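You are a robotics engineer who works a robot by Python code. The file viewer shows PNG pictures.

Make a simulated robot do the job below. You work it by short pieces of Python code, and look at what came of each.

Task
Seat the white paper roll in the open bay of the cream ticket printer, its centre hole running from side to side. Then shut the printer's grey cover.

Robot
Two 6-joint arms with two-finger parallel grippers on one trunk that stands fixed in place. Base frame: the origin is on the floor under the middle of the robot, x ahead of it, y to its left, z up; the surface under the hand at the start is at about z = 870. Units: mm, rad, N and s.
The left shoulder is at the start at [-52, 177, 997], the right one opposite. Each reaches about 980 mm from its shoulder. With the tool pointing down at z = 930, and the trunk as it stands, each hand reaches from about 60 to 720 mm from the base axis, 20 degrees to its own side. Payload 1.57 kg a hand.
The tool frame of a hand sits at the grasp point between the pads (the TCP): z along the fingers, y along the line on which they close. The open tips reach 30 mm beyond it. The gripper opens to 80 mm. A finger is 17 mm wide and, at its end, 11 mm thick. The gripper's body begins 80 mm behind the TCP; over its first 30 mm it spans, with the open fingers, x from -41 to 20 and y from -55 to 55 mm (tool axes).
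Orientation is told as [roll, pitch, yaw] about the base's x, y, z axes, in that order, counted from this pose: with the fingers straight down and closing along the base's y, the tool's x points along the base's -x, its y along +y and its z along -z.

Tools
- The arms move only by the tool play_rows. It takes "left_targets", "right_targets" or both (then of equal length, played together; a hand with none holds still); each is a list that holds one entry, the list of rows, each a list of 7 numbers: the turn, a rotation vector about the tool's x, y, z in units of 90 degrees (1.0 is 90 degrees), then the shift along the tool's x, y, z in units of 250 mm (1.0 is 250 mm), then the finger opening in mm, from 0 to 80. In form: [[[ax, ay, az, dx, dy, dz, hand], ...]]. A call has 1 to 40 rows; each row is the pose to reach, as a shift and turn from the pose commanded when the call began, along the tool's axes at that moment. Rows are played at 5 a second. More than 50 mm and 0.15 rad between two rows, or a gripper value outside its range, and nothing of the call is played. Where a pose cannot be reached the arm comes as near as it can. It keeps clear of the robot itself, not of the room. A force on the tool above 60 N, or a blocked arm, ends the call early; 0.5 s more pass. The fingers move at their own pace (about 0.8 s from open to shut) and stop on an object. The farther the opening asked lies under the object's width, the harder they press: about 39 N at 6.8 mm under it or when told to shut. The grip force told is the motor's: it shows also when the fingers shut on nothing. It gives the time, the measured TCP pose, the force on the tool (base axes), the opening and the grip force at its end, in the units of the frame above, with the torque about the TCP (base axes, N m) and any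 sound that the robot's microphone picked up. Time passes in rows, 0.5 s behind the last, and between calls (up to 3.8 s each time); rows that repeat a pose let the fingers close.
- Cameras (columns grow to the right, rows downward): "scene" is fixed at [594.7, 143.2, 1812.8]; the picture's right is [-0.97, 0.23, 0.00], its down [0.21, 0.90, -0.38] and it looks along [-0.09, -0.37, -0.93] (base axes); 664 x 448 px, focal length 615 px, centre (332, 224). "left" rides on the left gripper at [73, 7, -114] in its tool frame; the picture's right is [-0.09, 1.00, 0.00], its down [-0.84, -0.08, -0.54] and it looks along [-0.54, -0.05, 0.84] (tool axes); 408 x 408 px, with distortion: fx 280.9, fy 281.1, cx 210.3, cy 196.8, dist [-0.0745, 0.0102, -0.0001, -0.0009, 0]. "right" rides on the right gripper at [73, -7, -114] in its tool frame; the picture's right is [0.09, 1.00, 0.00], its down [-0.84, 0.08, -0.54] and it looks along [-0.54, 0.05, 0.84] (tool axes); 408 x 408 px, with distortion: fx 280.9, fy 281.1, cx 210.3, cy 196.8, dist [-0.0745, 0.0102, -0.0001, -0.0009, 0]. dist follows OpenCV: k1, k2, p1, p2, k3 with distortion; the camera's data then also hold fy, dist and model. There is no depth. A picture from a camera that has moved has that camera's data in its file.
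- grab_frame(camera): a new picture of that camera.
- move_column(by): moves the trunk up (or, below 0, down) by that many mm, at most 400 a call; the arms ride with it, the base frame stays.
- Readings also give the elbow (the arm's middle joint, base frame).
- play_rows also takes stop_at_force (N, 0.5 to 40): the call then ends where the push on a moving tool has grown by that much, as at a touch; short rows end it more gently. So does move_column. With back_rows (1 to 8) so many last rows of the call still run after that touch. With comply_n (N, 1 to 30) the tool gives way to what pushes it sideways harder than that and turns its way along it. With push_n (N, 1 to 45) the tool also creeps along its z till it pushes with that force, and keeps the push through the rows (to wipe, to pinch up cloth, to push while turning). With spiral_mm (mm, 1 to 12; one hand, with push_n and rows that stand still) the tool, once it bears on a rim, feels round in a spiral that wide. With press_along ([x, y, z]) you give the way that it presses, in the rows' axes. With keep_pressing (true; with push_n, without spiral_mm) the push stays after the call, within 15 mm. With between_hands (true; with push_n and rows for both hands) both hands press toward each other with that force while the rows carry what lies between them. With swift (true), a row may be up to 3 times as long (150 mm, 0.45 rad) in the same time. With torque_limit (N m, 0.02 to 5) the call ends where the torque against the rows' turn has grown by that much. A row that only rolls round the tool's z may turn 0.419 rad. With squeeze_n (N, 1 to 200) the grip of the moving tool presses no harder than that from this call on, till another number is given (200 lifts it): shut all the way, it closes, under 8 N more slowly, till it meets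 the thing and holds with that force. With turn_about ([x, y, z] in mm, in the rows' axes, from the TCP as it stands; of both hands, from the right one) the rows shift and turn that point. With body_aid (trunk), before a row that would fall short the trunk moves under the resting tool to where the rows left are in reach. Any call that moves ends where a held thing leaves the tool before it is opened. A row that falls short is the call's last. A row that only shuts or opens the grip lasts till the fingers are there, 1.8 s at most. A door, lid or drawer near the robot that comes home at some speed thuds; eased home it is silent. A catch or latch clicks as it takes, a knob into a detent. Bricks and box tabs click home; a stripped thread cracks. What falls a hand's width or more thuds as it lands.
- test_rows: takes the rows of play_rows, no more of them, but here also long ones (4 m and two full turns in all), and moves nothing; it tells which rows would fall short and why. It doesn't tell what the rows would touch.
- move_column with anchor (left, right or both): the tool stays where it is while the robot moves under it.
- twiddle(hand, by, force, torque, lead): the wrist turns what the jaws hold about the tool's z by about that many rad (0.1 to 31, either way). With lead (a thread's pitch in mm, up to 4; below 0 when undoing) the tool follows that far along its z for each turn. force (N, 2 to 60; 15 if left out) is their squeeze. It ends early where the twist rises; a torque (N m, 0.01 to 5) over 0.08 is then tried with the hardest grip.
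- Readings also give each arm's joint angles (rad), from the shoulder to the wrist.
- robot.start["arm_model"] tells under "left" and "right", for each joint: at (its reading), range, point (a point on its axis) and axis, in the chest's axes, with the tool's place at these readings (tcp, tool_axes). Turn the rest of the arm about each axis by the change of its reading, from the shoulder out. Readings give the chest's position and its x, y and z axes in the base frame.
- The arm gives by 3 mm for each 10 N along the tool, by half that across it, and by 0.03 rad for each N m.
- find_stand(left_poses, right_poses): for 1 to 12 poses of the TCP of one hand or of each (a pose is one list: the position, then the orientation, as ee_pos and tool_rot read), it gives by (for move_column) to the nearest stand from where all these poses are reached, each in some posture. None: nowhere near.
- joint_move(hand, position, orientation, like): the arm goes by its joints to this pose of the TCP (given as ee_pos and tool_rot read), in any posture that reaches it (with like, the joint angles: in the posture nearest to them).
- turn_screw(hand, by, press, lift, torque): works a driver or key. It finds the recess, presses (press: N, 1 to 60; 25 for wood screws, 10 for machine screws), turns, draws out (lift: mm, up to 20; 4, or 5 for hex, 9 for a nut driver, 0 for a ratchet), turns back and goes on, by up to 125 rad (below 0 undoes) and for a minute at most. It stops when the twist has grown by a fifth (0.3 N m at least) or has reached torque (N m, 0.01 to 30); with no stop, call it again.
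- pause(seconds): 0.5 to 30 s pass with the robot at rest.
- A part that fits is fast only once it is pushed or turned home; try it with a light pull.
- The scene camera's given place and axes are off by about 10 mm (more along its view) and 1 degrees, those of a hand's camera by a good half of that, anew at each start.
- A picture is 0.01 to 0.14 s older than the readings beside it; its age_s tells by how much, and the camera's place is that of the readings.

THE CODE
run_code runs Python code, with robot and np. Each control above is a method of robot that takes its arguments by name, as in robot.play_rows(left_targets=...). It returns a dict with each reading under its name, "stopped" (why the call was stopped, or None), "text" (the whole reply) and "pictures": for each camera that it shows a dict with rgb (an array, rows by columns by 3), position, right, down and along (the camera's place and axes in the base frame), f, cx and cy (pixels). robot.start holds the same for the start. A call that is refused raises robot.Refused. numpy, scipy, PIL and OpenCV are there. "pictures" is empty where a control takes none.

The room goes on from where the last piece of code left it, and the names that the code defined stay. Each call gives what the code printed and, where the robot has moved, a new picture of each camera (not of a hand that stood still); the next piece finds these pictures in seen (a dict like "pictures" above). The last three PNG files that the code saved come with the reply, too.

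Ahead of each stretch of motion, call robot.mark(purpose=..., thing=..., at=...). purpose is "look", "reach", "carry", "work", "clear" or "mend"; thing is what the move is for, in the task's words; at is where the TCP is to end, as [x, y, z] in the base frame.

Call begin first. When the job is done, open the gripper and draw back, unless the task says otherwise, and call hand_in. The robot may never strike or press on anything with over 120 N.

Request:
begin()

```text
The code runs in /workdir/runs/start0.
t: 0.0
left_ee_pos: [440.6, 162.8, 1162.6]
left_tool_rot: [-0.002, 0.0, 0.0]
left_contact_force: [-0.2, 0.5, -0.6]
left_wrist_torque: [0.01, 0.02, 0.0]
left_gripper_width: 80.1
left_finger_force: 0.0
left_joint angles: [-0.031, 0.112, 0.0, 1.22, -0.005, 1.433, 0.033]
left_elbow: [33.4, 175.5, 1332.5]
right_ee_pos: [428.3, -248.0, 1220.9]
right_tool_rot: [0.001, 0.001, -0.001]
right_contact_force: [1.0, 0.2, 0.1]
right_wrist_torque: [0.03, -0.01, 0.0]
right_gripper_width: 80.1
right_finger_force: 0.1
right_joint angles: [0.169, 0.147, 0.0, 1.018, 0.024, 1.435, -0.171]
right_elbow: [44.2, -185.0, 1326.5]
trunk travel left (down, up): [-279.0, 48.0]
chest position: [-81.3, -0.1, 1001.5]
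chest axes: [[0.9905, -0.0002, -0.1379], [0.0002, 1.0, 0.0], [0.1379, 0.0, 0.9905]]
at 0 s; pictures: scene, right, left
```

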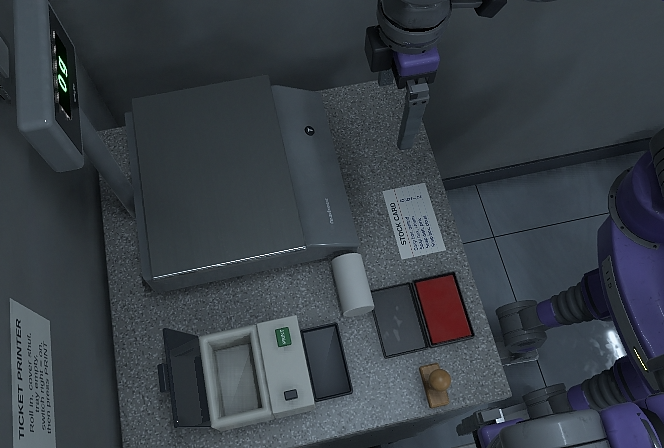

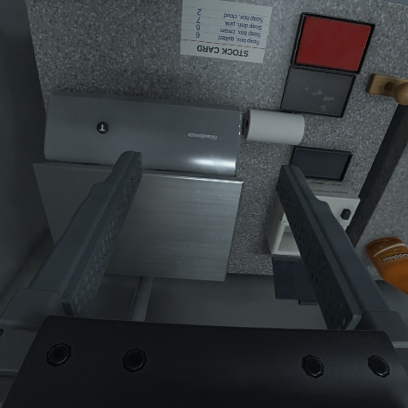

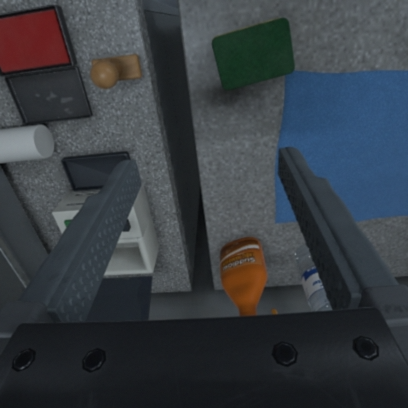

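```python
from PIL import Image
import cv2
P=robot.start['pictures']
for k,v in P.items():
    print(k,{a:b for a,b in v.items() if a!='rgb'})
print(robot.start['arm_model'])
print([k for k in robot.start])
def up(img,box,s,name):
    im=Image.fromarray(img).crop(box); im=im.resize((im.width*s,im.height*s),Image.BICUBIC); im.save(name)
up(P['scene']['rgb'],(140,230,400,448),4,'a.png')
up(P['right']['rgb'],(220,80,408,320),4,'b.png')
up(P['left']['rgb'],(0,100,200,330),4,'c.png')
```

```text
scene {'position': array([ 594.7,  143.2, 1812.8]), 'right': array([-0.973 ,  0.2309,  0.    ]), 'down': array([ 0.214 ,  0.9015, -0.3761]), 'along': array([-0.0868, -0.3659, -0.9266]), 'f': 615.4, 'cx': 332.0, 'cy': 224.0, 'age_s': 0.056}
right {'position': array([ 354.5, -253. , 1335.3]), 'right': array([-9.130e-02,  9.958e-01,  9.000e-04]), 'down': array([0.8363, 0.0761, 0.5428]), 'along': array([ 0.5405,  0.0503, -0.8398]), 'f': 280.9, 'cx': 210.3, 'cy': 196.8, 'fy': 281.1, 'dist': array([-0.0745,  0.0102, -0.0001, -0.0009,  0.    ]), 'model': 'radial', 'age_s': 0.037}
left {'position': array([ 368.1,  170.3, 1275.4]), 'right': array([ 9.170e-02,  9.958e-01, -5.000e-04]), 'down': array([ 0.8368, -0.0768,  0.5421]), 'along': array([ 0.5398, -0.0501, -0.8403]), 'f': 280.9, 'cx': 210.3, 'cy': 196.8, 'fy': 281.1, 'dist': array([-0.0745,  0.0102, -0.0001, -0.0009,  0.    ]), 'model': 'radial', 'age_s': 0.025}
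{'left': {'at': [-0.03211, 0.11083, 0.0, 1.21964, -0.00454, 1.43222, 0.03229], 'range': [[-2.25147, 2.25147], [-0.90757, 1.46608], [0.0, 0.0], [0.48869, 2.9147], [-2.86234, 2.86234], [-2.00713, 2.00713], [-3.00197, 3.00197]], 'point': [[30.0, 176.6, -161.9], [30.0, 176.6, 0.0], [41.4, 176.2, 102.3], [68.0, 175.3, 341.1], [365.3, 165.8, 450.1], [465.2, 162.6, 450.1], [474.2, 162.6, 385.7]], 'axis': [[0.0, 0.0, 1.0], [0.0, 0.0, 0.0], [0.0, 0.0, 0.0], [0.0, 0.0, 0.0], [-0.9995, 0.0322, 0.0], [0.0322, 0.9995, 0.0046], [-0.1382, -0.0001, 0.9904]], 'slides': [False, False, False, False, False, False, False], 'tcp': [495.6, 162.6, 232.2], 'tool_axes': [[-0.9904, 0.0001, -0.1382], [0.0001, 1.0, 0.0001], [0.1382, 0.0001, -0.9904]]}, 'right': {'at': [0.16912, 0.14643, 0.0, 1.0177, 0.02356, 1.43396, -0.17069], 'range': [[-2.25147, 2.25147], [-0.90757, 1.46608], [0.0, 0.0], [0.48869, 2.9147], [-2.86234, 2.86234], [-2.00713, 2.00713], [-3.00197, 3.00197]], 'point': [[30.0, -176.6, -161.9], [30.0, -176.6, 0.0], [44.8, -179.1, 101.9], [79.4, -185.0, 339.5], [345.1, -230.4, 505.9], [443.7, -247.2, 505.9], [452.7, -247.2, 441.6]], 'axis': [[0.0, 0.0, -1.0], [0.0, 0.0, 0.0], [0.0, 0.0, 0.0], [0.0, 0.0, 0.0], [0.9857, -0.1684, 0.0], [0.1683, 0.9854, 0.0236], [0.1384, 0.0001, -0.9904]], 'slides': [False, False, False, False, False, False, False], 'tcp': [474.1, -247.2, 288.1], 'tool_axes': [[-0.9904, 0.0001, -0.1384], [0.0, 1.0, 0.0001], [0.1384, 0.0001, -0.9904]]}}
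['stopped', 'text', 't', 'left_ee_pos', 'left_tool_rot', 'left_contact_force', 'left_wrist_torque', 'left_gripper_width', 'left_finger_force', 'left_joint angles', 'left_elbow', 'right_ee_pos', 'right_tool_rot', 'right_contact_force', 'right_wrist_torque', 'right_gripper_width', 'right_finger_force', 'right_joint angles', 'right_elbow', 'trunk travel left (down, up)', 'chest position', 'chest axes', 'pictures', 'arm_model']
at 0 s; pictures: a.png, b.png, c.png
```

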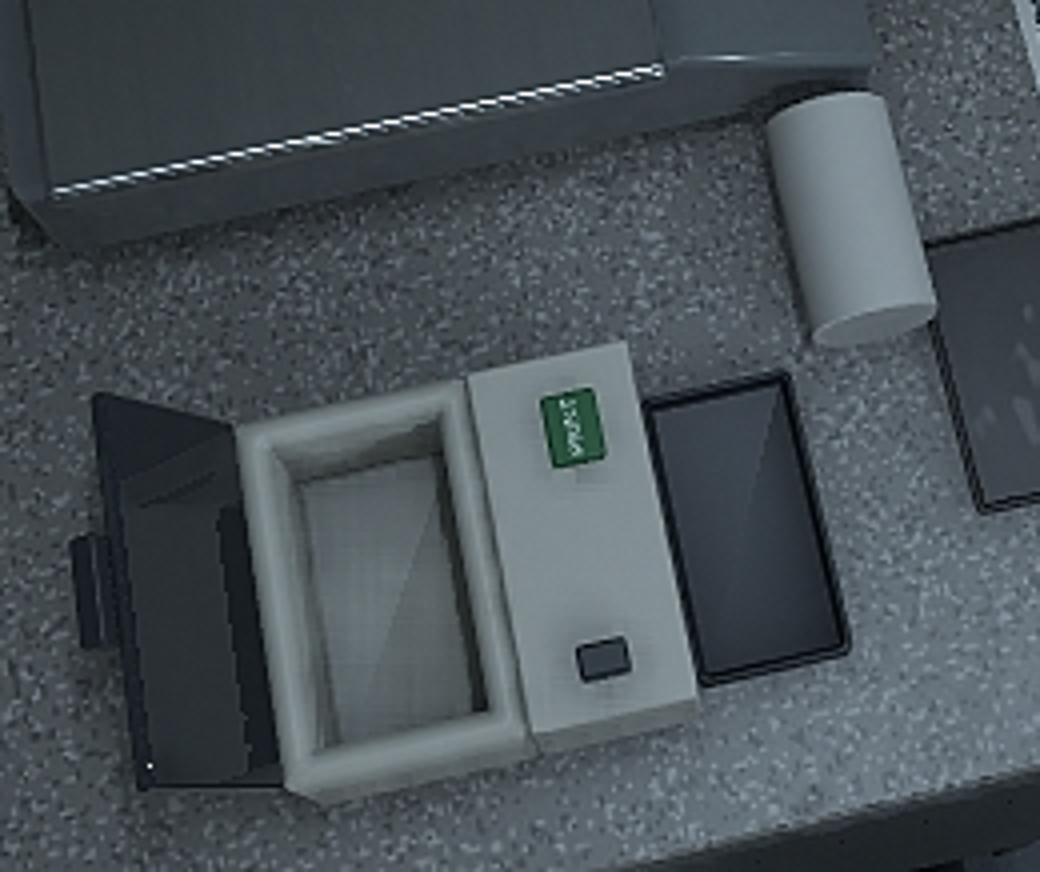

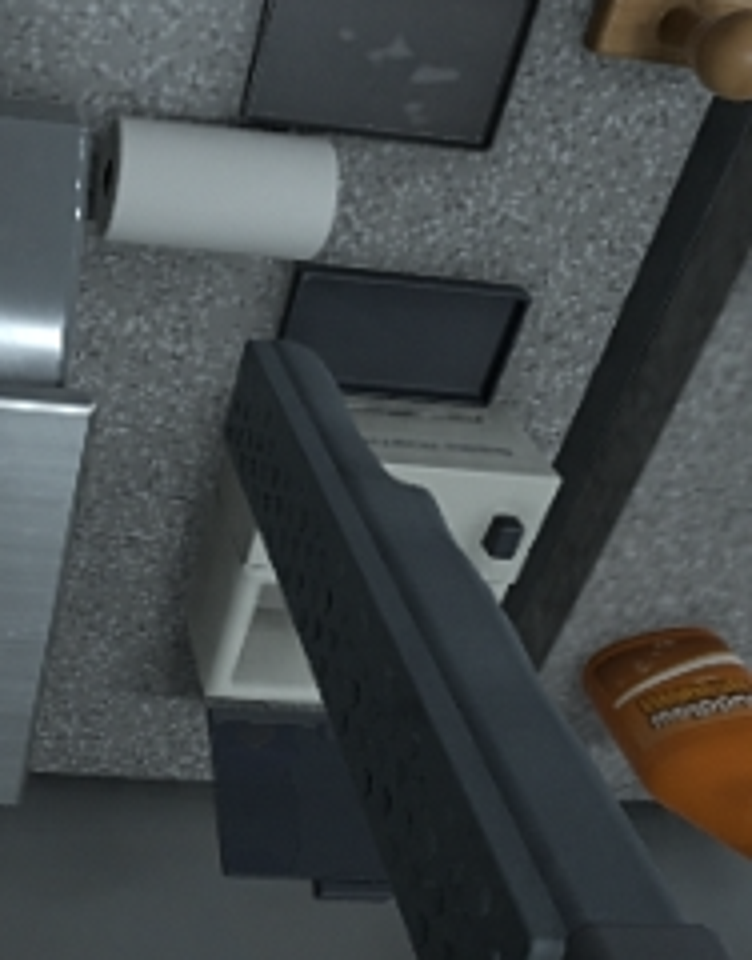

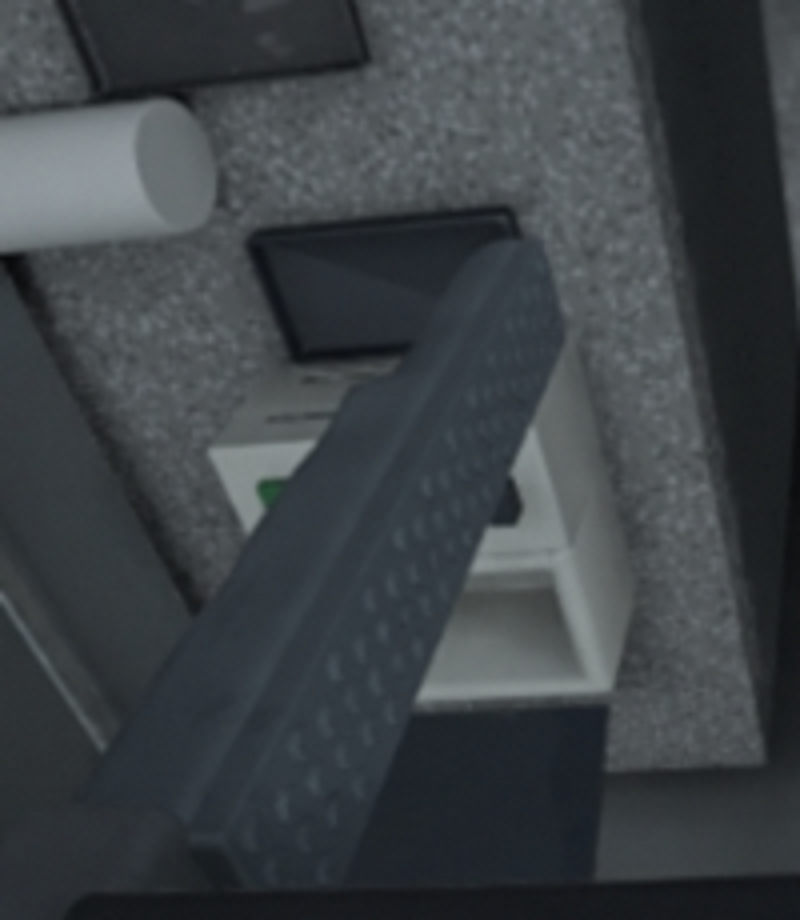

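```python
from scipy.spatial.transform import Rotation as Rot
from scipy.optimize import least_squares
def ray(c,u,v):
    if 'dist' in c:
        K=np.array([[c['f'],0,c['cx']],[0,c['fy'],c['cy']],[0,0,1]])
        x,y=cv2.undistortPoints(np.array([[[u,v]]],float),K,np.array(c['dist']))[0,0]
    else: x,y=(u-c['cx'])/c['f'],(v-c['cy'])/c['f']
    d=c['along']+x*c['right']+y*c['down']; return np.array(c['position']),d/np.linalg.norm(d)
def proj(c,p):
    q=np.array(p,float)-c['position']; z=q@c['along']; x=q@c['right']/z; y=q@c['down']/z
    if 'dist' in c:
        k1,k2,p1,p2,k3=c['dist']; r2=x*x+y*y; f=1+k1*r2+k2*r2*r2
        x,y=x*f+2*p1*x*y+p2*(r2+2*x*x), y*f+p1*(r2+2*y*y)+2*p2*x*y
        return np.stack([c['cx']+c['f']*x,c['cy']+c['fy']*y],-1)
    return np.stack([c['cx']+c['f']*x,c['cy']+c['f']*y],-1)
def onz(c,u,v,z):
    o,d=ray(c,u,v); return o+d*(z-o[2])/d[2]
def tri(obs):
    A=np.zeros((3,3));b=np.zeros(3)
    for c,u,v in obs:
        o,d=ray(c,u,v); M=np.eye(3)-np.outer(d,d);A+=M;b+=M@o
    p=np.linalg.solve(A,b)
    return p,[np.round(proj(c,p)-[u,v],1).tolist() for c,u,v in obs]
S0,R0,L0=P['scene'],P['right'],P['left']
s=lambda x,y:(S0,140+x/4-.5,230+y/4-.5)
r=lambda x,y:(R0,220+x/4-.5,80+y/4-.5)
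l=lambda x,y:(L0,x/4-.5,100+y/4-.5)
F={'tray near -y':[s(788,370),r(298,262),l(248,233)],
'tray near +y':[s(851,650),r(530,286),l(514,207)],
'pad far +y':[s(980,514),r(490,150),l(369,66)],
'pad far -y':[s(922,243),r(241,121),l(97,97)],
'printer front top +y':[s(696,697),r(560,476)],
'printer front top -y':[s(626,342),l(209,449)],
'printer back top -y':[s(236,428),r(206,698)],
'printer back top +y':[s(287,783),l(612,692)],
'roll +y':[s(875,324),l(176,165)],
'cover top -y':[s(95,394),r(224,876)],
'switch':[s(603,657),r(505,538)],
'stamp':[(S0,441,378.5),(L0,104,73)],
}
for k,v in F.items():
    p,e=tri(v);print(k,p.round(1),e)
up(P['scene']['rgb'],(150,300,280,440),7,'a.png')
up(P['scene']['rgb'],(310,230,400,330),9,'b.png')
```

```text
tray near -y [535.1 -80.3 862.8] [[-0.4, -7.0], [2.0, 0.7], [5.4, -0.6]]
tray near +y [536.6  30.5 860.5] [[-0.0, -6.2], [0.7, 0.7], [5.1, -0.2]]
pad far +y [475.6  -9.1 861. ] [[-0.1, -7.3], [1.5, 0.5], [6.4, 0.4]]
pad far -y [ 472.8 -118.7  864.3] [[-1.7, -7.2], [3.4, -0.2], [5.4, -0.6]]
printer front top +y [601.5  46.5 914.7] [[-2.0, -0.9], [1.4, -1.1]]
printer front top -y [591.4 -81.6 941.5] [[2.4, -5.0], [5.5, 1.8]]
printer back top -y [745.4 -87.4 918.3] [[-3.2, -2.6], [2.3, -1.8]]
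printer back top +y [738.7  39.6 933.5] [[0.6, -4.9], [3.6, 0.4]]
roll +y [497.  -77.  898.8] [[2.9, -4.7], [5.8, 2.9]]
cover top -y [ 774.8  -87.9 1004.8] [[-3.3, -3.1], [2.6, -1.9]]
switch [630.5  26.4 924.9] [[-2.3, -1.1], [1.6, -1.3]]
stamp [412.8  52.1 937.2] [[2.6, -5.5], [7.1, 4.1]]
at 0 s; pictures: a.png, b.png
```

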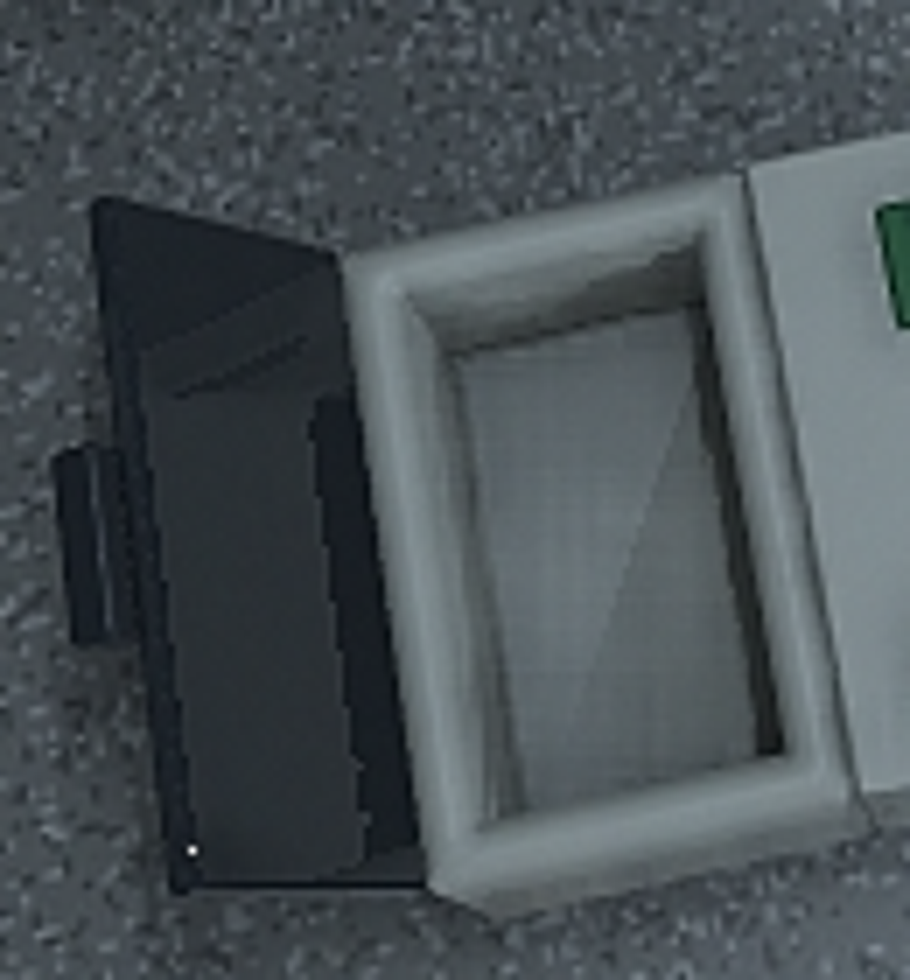

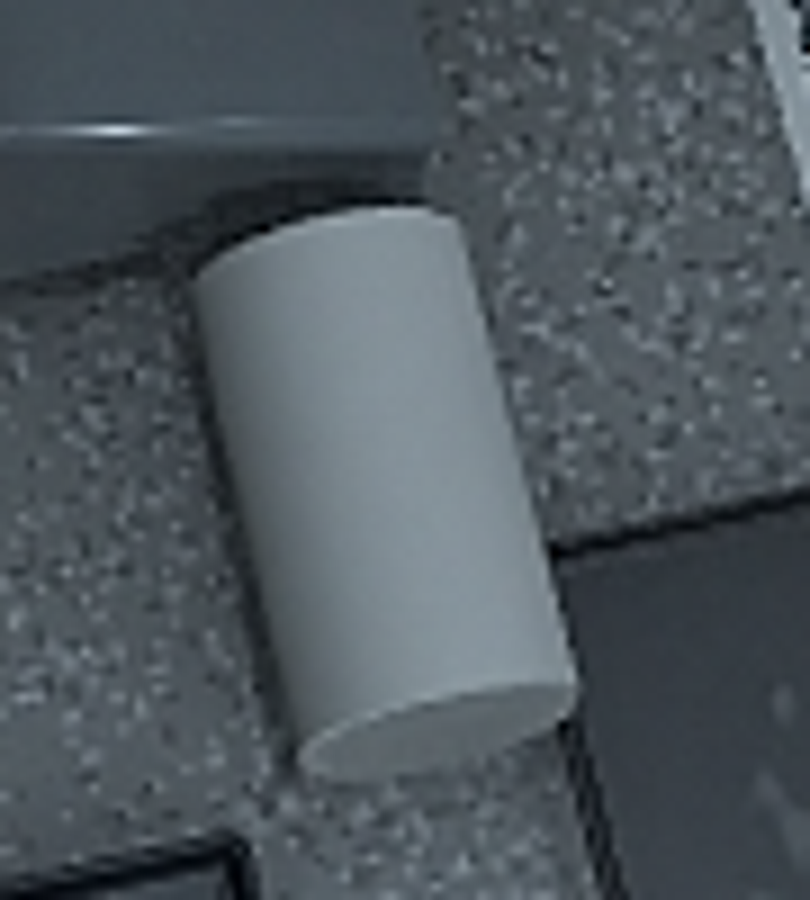

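```python
def up2(img,box,s,name,gain=1.0,gam=1.0):
    a=(np.clip((img/255.0*gain),0,1)**gam*255).astype(np.uint8)
    im=Image.fromarray(a).crop(box); im=im.resize((int(im.width*s),int(im.height*s)),Image.BICUBIC); im.save(name)
# average several frames for less grain
def avg(cam,n=6):
    fr=[robot.grab_frame(camera=cam)['pictures'][cam] for _ in range(n)]
    c=dict(fr[-1]); c['rgb']=np.mean([f['rgb'] for f in fr],0).round().astype(np.uint8); return c
up2(S0['rgb'],(0,0,664,448),2,'a.png',1.4,0.8)
up2(R0['rgb'],(0,0,408,408),3,'b.png',1.4,0.8)
up2(L0['rgb'],(0,0,408,408),3,'c.png',1.4,0.8)
for yaw in (np.pi/2,-np.pi/2):
    for p in ([497,-120,910],[700,-22,950],[700,-22,1030]):
        print(yaw,p,robot.find_stand(right_poses=[p+[0,0,yaw]])['text'])
```

```text
1.5707963267948966 [497, -120, 910] by: 0.0
1.5707963267948966 [700, -22, 950] by: None
1.5707963267948966 [700, -22, 1030] by: None
-1.5707963267948966 [497, -120, 910] by: 0.0
-1.5707963267948966 [700, -22, 950] by: None
-1.5707963267948966 [700, -22, 1030] by: None
at 0 s; pictures: scene, a.png, b.png, c.png
```

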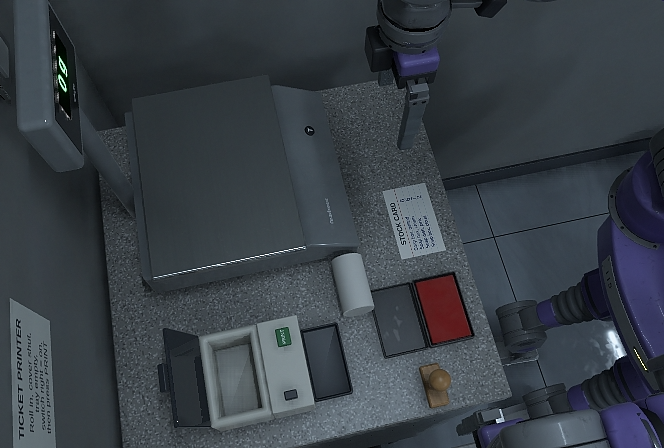

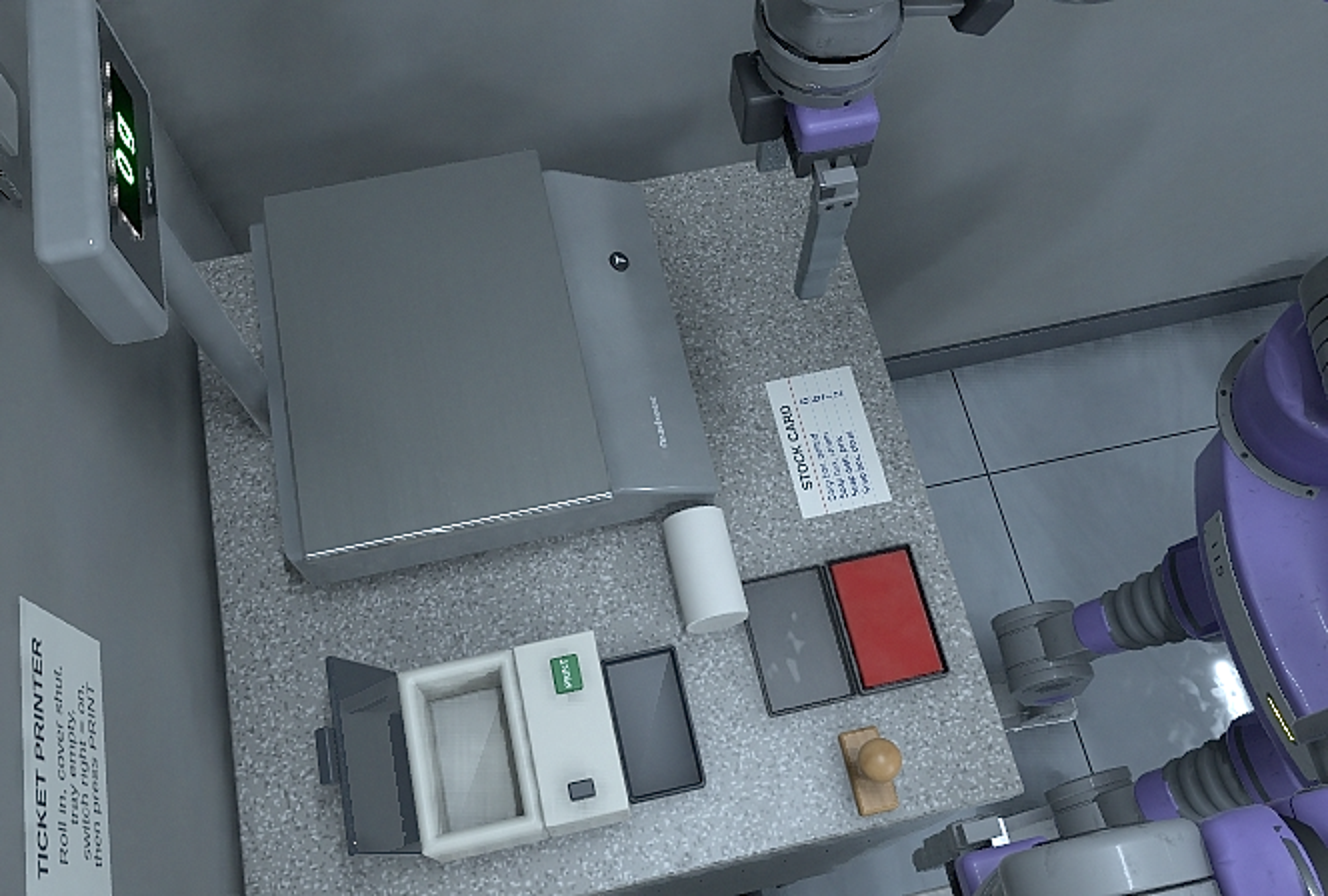

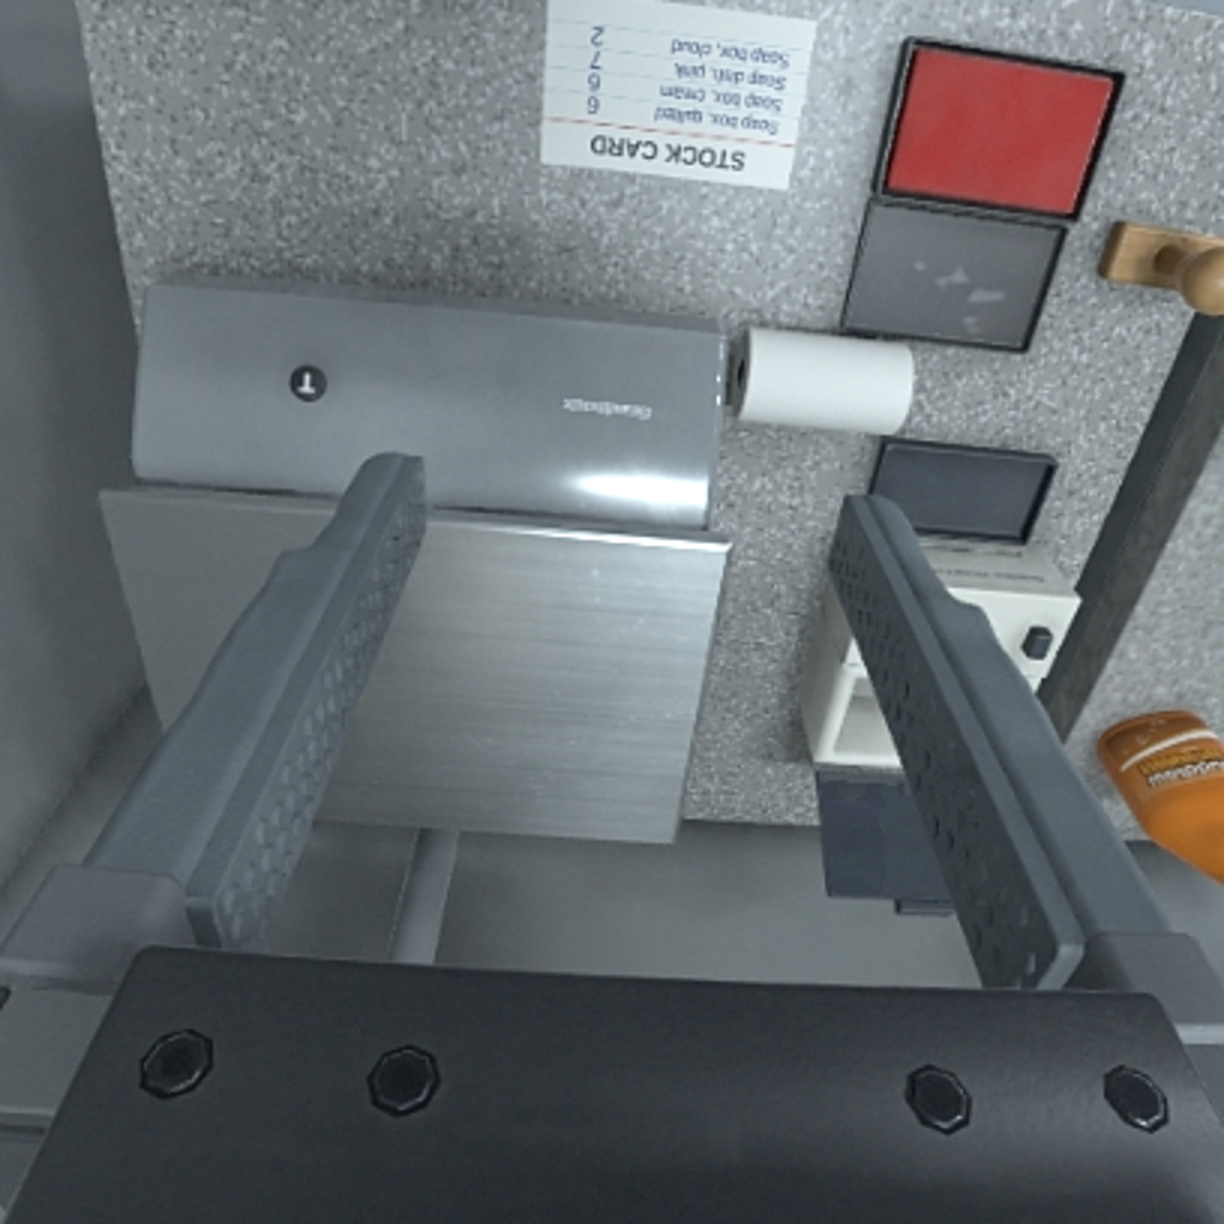

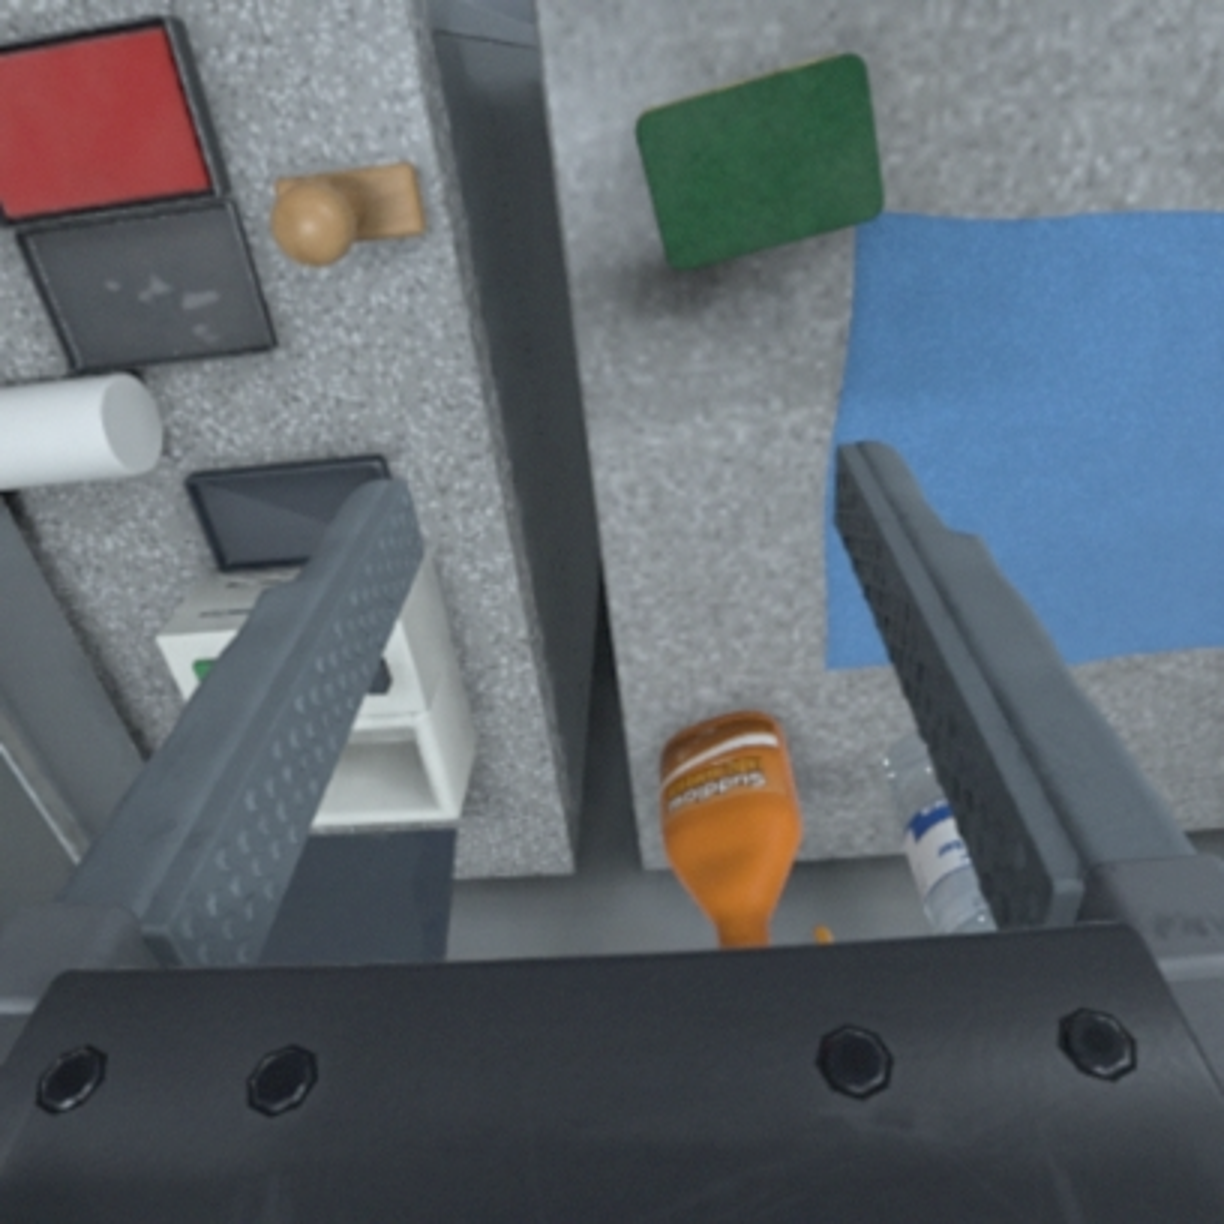

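```python
D=np.diag([-1.,1,-1])
def Rm(rpy): return Rot.from_euler('xyz',rpy).as_matrix()@D
def rpy(R): return Rot.from_matrix(R@D).as_euler('xyz')
def Rl(lean,yaw,side=0): # lean forward (tool z toward +x), degrees
    return Rot.from_euler('x',side,degrees=True).as_matrix()@Rot.from_euler('y',-lean,degrees=True).as_matrix()@Rot.from_euler('z',yaw,degrees=True).as_matrix()@D
print(Rl(20,90).round(2))
for hand in('right','left'):
  for yaw in (90,-90,0):
    for p in ([680,-22,940],[700,-22,940],[690,-22,990],[790,-22,1020]):
        out=[]
        for lean in (0,5,10,15,20,30,40,50):
            t=robot.find_stand(**{hand+'_poses':[p+rpy(Rl(lean,yaw)).tolist()]})
            out.append((lean,t['by']))
        print(hand,yaw,p,out)
```

```text
[[-0.   -0.94  0.34]
 [-1.    0.    0.  ]
 [-0.   -0.34 -0.94]]
right 90 [680, -22, 940] [(0, None), (5, None), (10, None), (15, 0.0), (20, 0.0), (30, 0.0), (40, 0.0), (50, 0.0)]
right 90 [700, -22, 940] [(0, None), (5, None), (10, None), (15, None), (20, 0.0), (30, 0.0), (40, 0.0), (50, 0.0)]
right 90 [690, -22, 990] [(0, None), (5, None), (10, None), (15, None), (20, 0.0), (30, 0.0), (40, 0.0), (50, 0.0)]
right 90 [790, -22, 1020] [(0, None), (5, None), (10, None), (15, None), (20, None), (30, None), (40, None), (50, 0.0)]
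right -90 [680, -22, 940] [(0, None), (5, None), (10, None), (15, 0.0), (20, 0.0), (30, 0.0), (40, 0.0), (50, 0.0)]
right -90 [700, -22, 940] [(0, None), (5, None), (10, None), (15, None), (20, 0.0), (30, 0.0), (40, 0.0), (50, 0.0)]
right -90 [690, -22, 990] [(0, None), (5, None), (10, None), (15, None), (20, 0.0), (30, 0.0), (40, 0.0), (50, 0.0)]
right -90 [790, -22, 1020] [(0, None), (5, None), (10, None), (15, None), (20, None), (30, None), (40, None), (50, 0.0)]
right 0 [680, -22, 940] [(0, None), (5, None), (10, None), (15, 0.0), (20, 0.0), (30, 0.0), (40, 0.0), (50, 0.0)]
right 0 [700, -22, 940] [(0, None), (5, None), (10, None), (15, None), (20, 0.0), (30, 0.0), (40, 0.0), (50, 0.0)]
right 0 [690, -22, 990] [(0, None), (5, None), (10, None), (15, None), (20, 0.0), (30, 0.0), (40, 0.0), (50, 0.0)]
right 0 [790, -22, 1020] [(0, None), (5, None), (10, None), (15, None), (20, None), (30, None), (40, None), (50, 0.0)]
left 90 [680, -22, 940] [(0, None), (5, None), (10, None), (15, 0.0), (20, 0.0), (30, 0.0), (40, 0.0), (50, 0.0)]
left 90 [700, -22, 940] [(0, None), (5, None), (10, None), (15, None), (20, 0.0), (30, 0.0), (40, 0.0), (50, 0.0)]
left 90 [690, -22, 990] [(0, None), (5, None), (10, None), (15, None), (20, None), (30, 0.0), (40, 0.0), (50, 0.0)]
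left 90 [790, -22, 1020] [(0, None), (5, None), (10, None), (15, None), (20, None), (30, None), (40, None), (50, 0.0)]
left -90 [680, -22, 940] [(0, None), (5, None), (10, None), (15, 0.0), (20, 0.0), (30, 0.0), (40, 0.0), (50, 0.0)]
left -90 [700, -22, 940] [(0, None), (5, None), (10, None), (15, None), (20, 0.0), (30, 0.0), (40, 0.0), (50, 0.0)]
left -90 [690, -22, 990] [(0, None), (5, None), (10, None), (15, None), (20, None), (30, 0.0), (40, 0.0), (50, 0.0)]
left -90 [790, -22, 1020] [(0, None), (5, None), (10, None), (15, None), (20, None), (30, None), (40, None), (50, 0.0)]
left 0 [680, -22, 940] [(0, None), (5, None), (10, None), (15, 0.0), (20, 0.0), (30, 0.0), (40, 0.0), (50, 0.0)]
left 0 [700, -22, 940] [(0, None), (5, None), (10, None), (15, None), (20, 0.0), (30, 0.0), (40, 0.0), (50, 0.0)]
left 0 [690, -22, 990] [(0, None), (5, None), (10, None), (15, None), (20, None), (30, 0.0), (40, 0.0), (50, 0.0)]
left 0 [790, -22, 1020] [(0, None), (5, None), (10, None), (15, None), (20, None), (30, None), (40, None), (50, 0.0)]
at 0 s; pictures: scene
```

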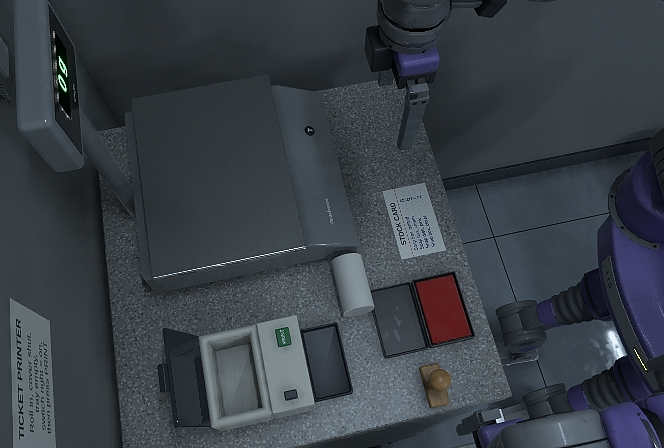

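```python
s4=lambda x,y:('S',140+x/4-.5,230+y/4-.5)
s7=lambda x,y:('S',150+x/7-.5,300+y/7-.5)
s2=lambda x,y:('S',x/2-.5,y/2-.5)
r4=lambda x,y:('R0',220+x/4-.5,80+y/4-.5)
r3=lambda x,y:('R0',x/3-.5,y/3-.5)
l4=lambda x,y:('L0',x/4-.5,100+y/4-.5)
l3=lambda x,y:('L0',x/3-.5,y/3-.5)
F={'tray near -y':[s4(788,370),r4(298,262),l4(248,233)],
'tray near +y':[s4(851,648),r4(530,286),l4(514,207)],
'tray far -y':[s4(643,402),l4(294,361)],
'tray far +y':[s4(701,686),r4(491,405)],
'pad far +y':[s4(980,514),r4(490,150),l4(369,66)],
'pad far -y':[r4(241,121),l4(97,97)],
'red far +y':[s2(866,686),r3(1074,215),l3(211,190)],
'red far -y':[s2(831,565),r3(886,187),l3(8,219)],
'red near +y':[s2(942,669),r3(1113,78),l3(162,27)],
'red near -y':[s2(906,549),r3(917,47)],
'card far +y':[s2(804,518),r3(788,190)],
'card far -y':[s2(765,383),r3(541,162)],
'card near +y':[s2(891,500),r3(817,21)],
'key':[s2(619,261),r3(308,383)],
'plate near +y':[s2(611,494),r3(730,545)],
'plate near -y':[s2(538,150),r3(100,491)],
'plate far +y':[s2(305,556),r3(673,842)],
'printer front top +y':[s4(696,697),r4(560,476)],
'printer front top -y':[s4(626,342),l4(209,449)],
'printer back top -y':[s4(236,428),r4(206,698)],
'printer back top +y':[s4(287,783),l4(612,692)],
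'roll +y':[s4(875,324),l4(176,165)],
'cover top -y':[s4(95,394),r4(224,876)],
'switch':[s4(603,657),r4(505,542)],
'stamp':[s2(880,759),l3(313,222)],
}
cams={'S':(S0,'S'),'R0':(R0,'R'),'L0':(L0,'L')}
KN=[]
Rr=Rm(robot.start['right_tool_rot']);pr=np.array(robot.start['right_ee_pos'])
Rle=Rm(robot.start['left_tool_rot']);pl=np.array(robot.start['left_ee_pos'])
for c,R_,p_ in((R0,Rr,pr),(L0,Rle,pl)):
  for q in ([8.5,-40,30],[8.5,40,30],[-8.5,-40,30],[-8.5,40,30]):
    print(q,(proj(c,p_+R_@q)+.5)*3)
for q in ([8.5,51,30],[-8.5,51,30],[8.5,-40,30],[-8.5,-40,30]):
    print(q,(proj(S0,pr+Rr@q)+.5)*2)
def corr(c,x):
    B=np.stack([c['right'],c['down'],c['along']],1); U,_,Vt=np.linalg.svd(B);B=U@Vt
    B2=B@Rot.from_rotvec(x[3:]).as_matrix()
    d=dict(c);d['position']=c['position']+B@x[:3];d['right'],d['down'],d['along']=B2.T;return d
def bundle(F,cams,KN,extra=None,verbose=True):
    names=list(F)
    X0=np.concatenate([np.zeros(18)]+[tri([(cams[c][0],u,v) for c,u,v in F[n]])[0] for n in names])
    idx={'S':0,'R':6,'L':12}
    def cs(X): return {k:corr(c,X[idx[g]:idx[g]+6]) for k,(c,g) in cams.items()}
    def res(X):
        C=cs(X);o=[X[0:3]/[8,8,14],X[3:6]/.012,X[6:9]/4,X[9:12]/.007,X[12:15]/4,X[15:18]/.007]
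        pts={n:X[18+3*i:21+3*i] for i,n in enumerate(names)}
        for n in names:
            for c,u,v in F[n]: o.append((proj(C[c],pts[n])-[u,v])/.7)
        for p,(c,u,v),sg in KN: o.append((proj(C[c],p)-[u,v])/sg)
        if extra: o.append(np.array(extra(pts)))
        return np.concatenate(o)
    sol=least_squares(res,X0,loss='soft_l1',f_scale=2,x_scale='jac');X=sol.x;C=cs(X)
    pts={n:X[18+3*i:21+3*i] for i,n in enumerate(names)}
    if verbose:
        print(X[:18].reshape(3,6).round(3))
        for n in names: print(n,pts[n].round(1),[np.round(proj(C[c],pts[n])-[u,v],1).tolist() for c,u,v in F[n]])
        for p,(c,u,v),sg in KN: print('kn',c,np.round(proj(C[c],p)-[u,v],1))
    return X,C,pts
np.set_printoptions(suppress=True)
X,C,pts=bundle(F,cams,KN)
```

```text
[8.5, -40, 30] [411.16992532 448.46572183]
[8.5, 40, 30] [836.78516502 484.69317029]
[-8.5, -40, 30] [415.17759643 528.95490648]
[-8.5, 40, 30] [818.13668428 561.39496101]
[8.5, -40, 30] [411.11153823 484.138473  ]
[8.5, 40, 30] [841.4764697  447.46145453]
[-8.5, -40, 30] [430.83369492 561.86831876]
[-8.5, 40, 30] [838.09908875 528.96210085]
[8.5, 51, 30] [822.51852237 259.51554411]
[-8.5, 51, 30] [794.33427096 265.38239955]
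[8.5, -40, 30] [781.12710755 133.21862213]
[-8.5, -40, 30] [754.12085235 138.57800374]
[[-0.65  -8.37  -4.915  0.01   0.001 -0.01 ]
 [ 1.512 -0.819 -0.317 -0.002  0.002 -0.002]
 [ 0.272  0.505  1.404  0.001 -0.002  0.002]]
tray near -y [531.6 -84.7 870.2] [[0.1, 0.0], [-0.1, 0.4], [-0.0, -0.3]]
tray near +y [532.1  24.9 869.9] [[0.4, 0.6], [-0.5, 0.5], [-0.4, -0.1]]
tray far -y [589.7 -84.1 874.9] [[0.1, -0.1], [0.2, 0.1]]
tray far +y [590.6  25.4 875.4] [[-0.1, -0.0], [0.1, -0.1]]
pad far +y [472.2 -14.3 869.6] [[0.1, -0.3], [0.0, -0.1], [0.3, 0.2]]
pad far -y [ 471.6 -123.8  869.5] [[0.0, -0.2], [0.0, 0.2]]
red far +y [396.6 -18.3 879.4] [[-0.4, 0.4], [0.1, -0.2], [-0.3, -0.1]]
red far -y [ 395.9 -118.4  876.9] [[-0.4, 0.3], [0.0, 0.1], [-0.3, -0.3]]
red near +y [333.7 -19.1 876.5] [[0.2, -0.1], [-0.0, 0.1], [0.1, 0.1]]
red near -y [ 333.1 -118.3  877.6] [[-0.3, -0.0], [0.1, -0.2]]
card far +y [ 403.6 -165.5  866.1] [[-0.1, -0.0], [0.1, -0.1]]
card far -y [ 403.  -292.8  863.2] [[-0.0, -0.0], [0.0, -0.0]]
card near +y [ 327.9 -165.1  864.1] [[0.4, 0.0], [-0.2, 0.2]]
key [ 506.8 -399.8  929.1] [[0.0, 0.1], [-0.1, 0.0]]
plate near +y [ 558.  -182.6  968.3] [[-0.0, -0.0], [0.0, -0.0]]
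plate near -y [ 554.4 -494.7  970.5] [[-0.0, -0.1], [0.1, -0.0]]
plate far +y [ 783.8 -184.9  966.2] [[0.3, 0.3], [-0.5, 0.3]]
printer front top +y [593.2  35.3 931.8] [[-0.1, -0.0], [0.1, -0.1]]
printer front top -y [591.4 -93.3 935.1] [[0.1, -0.2], [0.2, 0.1]]
printer back top -y [736.  -93.8 933.2] [[-0.1, -0.1], [0.2, -0.2]]
printer back top +y [736.1  32.5 933.6] [[-0.0, 0.2], [-0.3, -0.0]]
roll +y [495.6 -91.3 887.2] [[0.1, -0.2], [0.2, 0.1]]
cover top -y [ 766.6  -93.8 1015.8] [[-0.1, -0.1], [0.1, -0.1]]
switch [622.2  16.1 942.9] [[-0.4, -0.2], [0.4, -0.3]]
stamp [410.1  40.8 924.8] [[0.2, -0.3], [0.3, 0.1]]
at 0 s; pictures: none, as the robot has not moved
```

```python
KN=[(pr+Rr@[0,-40,30],r3(425,492),1),(pr+Rr@[0,40,30],r3(837,528),1),
    (pl+Rle@[0,-40,30],l3(414.5,515),1),(pl+Rle@[0,40,30],l3(837,482),1),
    (pr+Rr@[0,48,29],s2(809,297),2)]
def extra(p):
    return [(p['card far +y'][2]-p['card far -y'][2])/1,(p['card far +y'][2]-p['card near +y'][2])/1,
      (p['plate near +y'][2]-p['plate near -y'][2])/1,(p['plate near +y'][2]-p['plate far +y'][2])/1,
      (p['tray near -y'][2]-p['tray near +y'][2])/1,(p['card far +y'][2]-870)/5,
      (p['printer front top +y'][2]-p['printer front top -y'][2])/1,(p['printer back top +y'][2]-p['printer front top +y'][2])/1]
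X,C,pts=bundle(F,cams,KN,extra)
Sc=C['S'];zt=pts['printer front top +y'][2]
for n,(x,y) in {'in back -y':(405,292),'in front -y':(708,230),'in front +y':(797,757),'in back +y':(476,832),'seam -y':(745,170),'seam +y':(853,793),'out back -y':(340,258),'out back +y':(428,880)}.items():
    print(n,onz(Sc,*s7(x,y)[1:],zt).round(1))
for z in (870,875,880,885,890):
    print(z,[onz(Sc,*s7(x,y)[1:],z).round(1) for x,y in((450,357),(700,303))])
zc=pts['cover top -y'][2]
for n,(x,y,z) in {'c1':(93,200,zc),'c2':(172,890,zc),'tab1':(53,455,zc+10),'tab2':(74,645,zc+10),'tab3':(92,442,zc+10),'tab4':(110,640,zc+10)}.items():
    print(n,onz(Sc,*s7(x,y)[1:],z).round(1))
s9=lambda x,y:('S',310+x/9-.5,230+y/9-.5)
for x,y in((194,285),(458,220),(298,760),(577,692)): print(onz(Sc,*s9(x,y)[1:],pts['roll +y'][2]).round(1))
up2(R0['rgb'],(260,230,340,320),10,'a.png',1.8,0.7)
up2(S0['rgb'],(150,315,230,440),8,'b.png',2.2,0.7)
up2(S0['rgb'],(350,0,520,160),6,'c.png',1.8,0.7)
```

```text
[[ -1.667 -13.492 -10.06    0.007  -0.001  -0.01 ]
 [ -2.692  -1.346  -1.566  -0.006   0.004  -0.001]
 [  1.568   1.583   1.409   0.001  -0.004  -0.   ]]
tray near -y [533.6 -86.5 868.8] [[0.1, 0.0], [-0.2, 0.3], [0.0, -0.2]]
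tray near +y [534.   23.9 868.7] [[0.5, 0.7], [-0.4, 0.4], [-0.5, 0.0]]
tray far -y [592.1 -86.  873.2] [[0.1, -0.2], [0.2, 0.1]]
tray far +y [592.9  24.4 874.6] [[-0.1, -0.0], [0.1, -0.1]]
pad far +y [473.7 -15.6 868.2] [[0.1, -0.3], [0.0, -0.1], [0.3, 0.2]]
pad far -y [ 473.1 -125.9  868.2] [[0.0, -0.2], [0.0, 0.2]]
red far +y [397.6 -19.8 877.8] [[-0.4, 0.5], [0.1, -0.2], [-0.4, -0.1]]
red far -y [ 396.9 -120.6  875.5] [[-0.4, 0.3], [0.0, 0.0], [-0.2, -0.3]]
red near +y [334.2 -20.6 874.9] [[0.1, -0.1], [-0.0, -0.0], [0.1, 0.1]]
red near -y [ 333.8 -120.6  876. ] [[-0.3, -0.0], [0.1, -0.2]]
card far +y [ 404.8 -168.   863.8] [[-0.2, 0.1], [-0.0, -0.2]]
card far -y [ 404.4 -295.6  863.6] [[0.2, -0.3], [0.2, 0.2]]
card near +y [ 328.8 -167.6  863.6] [[0.4, -0.2], [0.0, 0.3]]
key [ 508.8 -404.1  927.1] [[0.1, 0.1], [-0.1, 0.1]]
plate near +y [ 560.2 -185.4  967.2] [[0.0, 0.1], [-0.1, -0.0]]
plate near -y [ 557.1 -500.7  967.3] [[-0.2, 0.1], [-0.0, -0.2]]
plate far +y [ 787.3 -187.3  966.9] [[0.4, 0.2], [-0.4, 0.6]]
printer front top +y [595.4  34.2 932.1] [[-0.0, -0.2], [0.2, 0.1]]
printer front top -y [594.2 -95.9 932.4] [[-0.2, -0.2], [0.3, -0.3]]
printer back top -y [739.5 -95.7 932.9] [[-0.1, -0.1], [0.2, -0.1]]
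printer back top +y [739.7  31.6 932.1] [[0.0, 0.3], [-0.4, 0.1]]
roll +y [497.3 -93.3 885.7] [[0.1, -0.2], [0.2, 0.1]]
cover top -y [ 770.1  -95.8 1016.1] [[-0.1, -0.1], [0.1, -0.1]]
switch [624.6  14.9 942.6] [[-0.3, -0.2], [0.3, -0.3]]
stamp [411.1  39.8 923.5] [[0.1, -0.1], [0.1, 0.0]]
kn R0 [0.2 0.2]
kn R0 [-0.5 -0.3]
kn L0 [0.2 0.4]
kn L0 [ 0.  -0.3]
kn S [ 0.8 -2.2]
in back -y [727.8 -85.9 932.1]
in front -y [664.  -84.8 932.1]
in front +y [665.   24.  932.1]
in back +y [729.8  24.  932.1]
seam -y [654.3 -95.7 932.1]
seam +y [655.4  33.3 932.1]
out back -y [740.  -96.  932.1]
out back +y [740.4  31.  932.1]
870 [array([729.5, -84.7, 870. ]), array([673.5, -84.3, 870. ])]
875 [array([728.8, -83.5, 875. ]), array([673. , -83.1, 875. ])]
880 [array([728.1, -82.4, 880. ]), array([672.6, -82. , 880. ])]
885 [array([727.4, -81.2, 885. ]), array([672.2, -80.8, 885. ])]
890 [array([726.7, -80.1, 890. ]), array([671.8, -79.7, 890. ])]
c1 [ 770.6  -95.8 1016.1]
c2 [ 771.7   32.2 1016.1]
tab1 [ 781.2  -47.3 1026.1]
tab2 [ 781.5  -12.5 1026.1]
tab3 [ 774.   -48.  1026.1]
tab4 [ 775.   -11.9 1026.1]
[ 521.1 -181.9  885.7]
[ 471.9 -183.5  885.7]
[522.7 -93.1 885.7]
[472.5 -94.1 885.7]
at 0 s; pictures: a.png, b.png, c.png
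```

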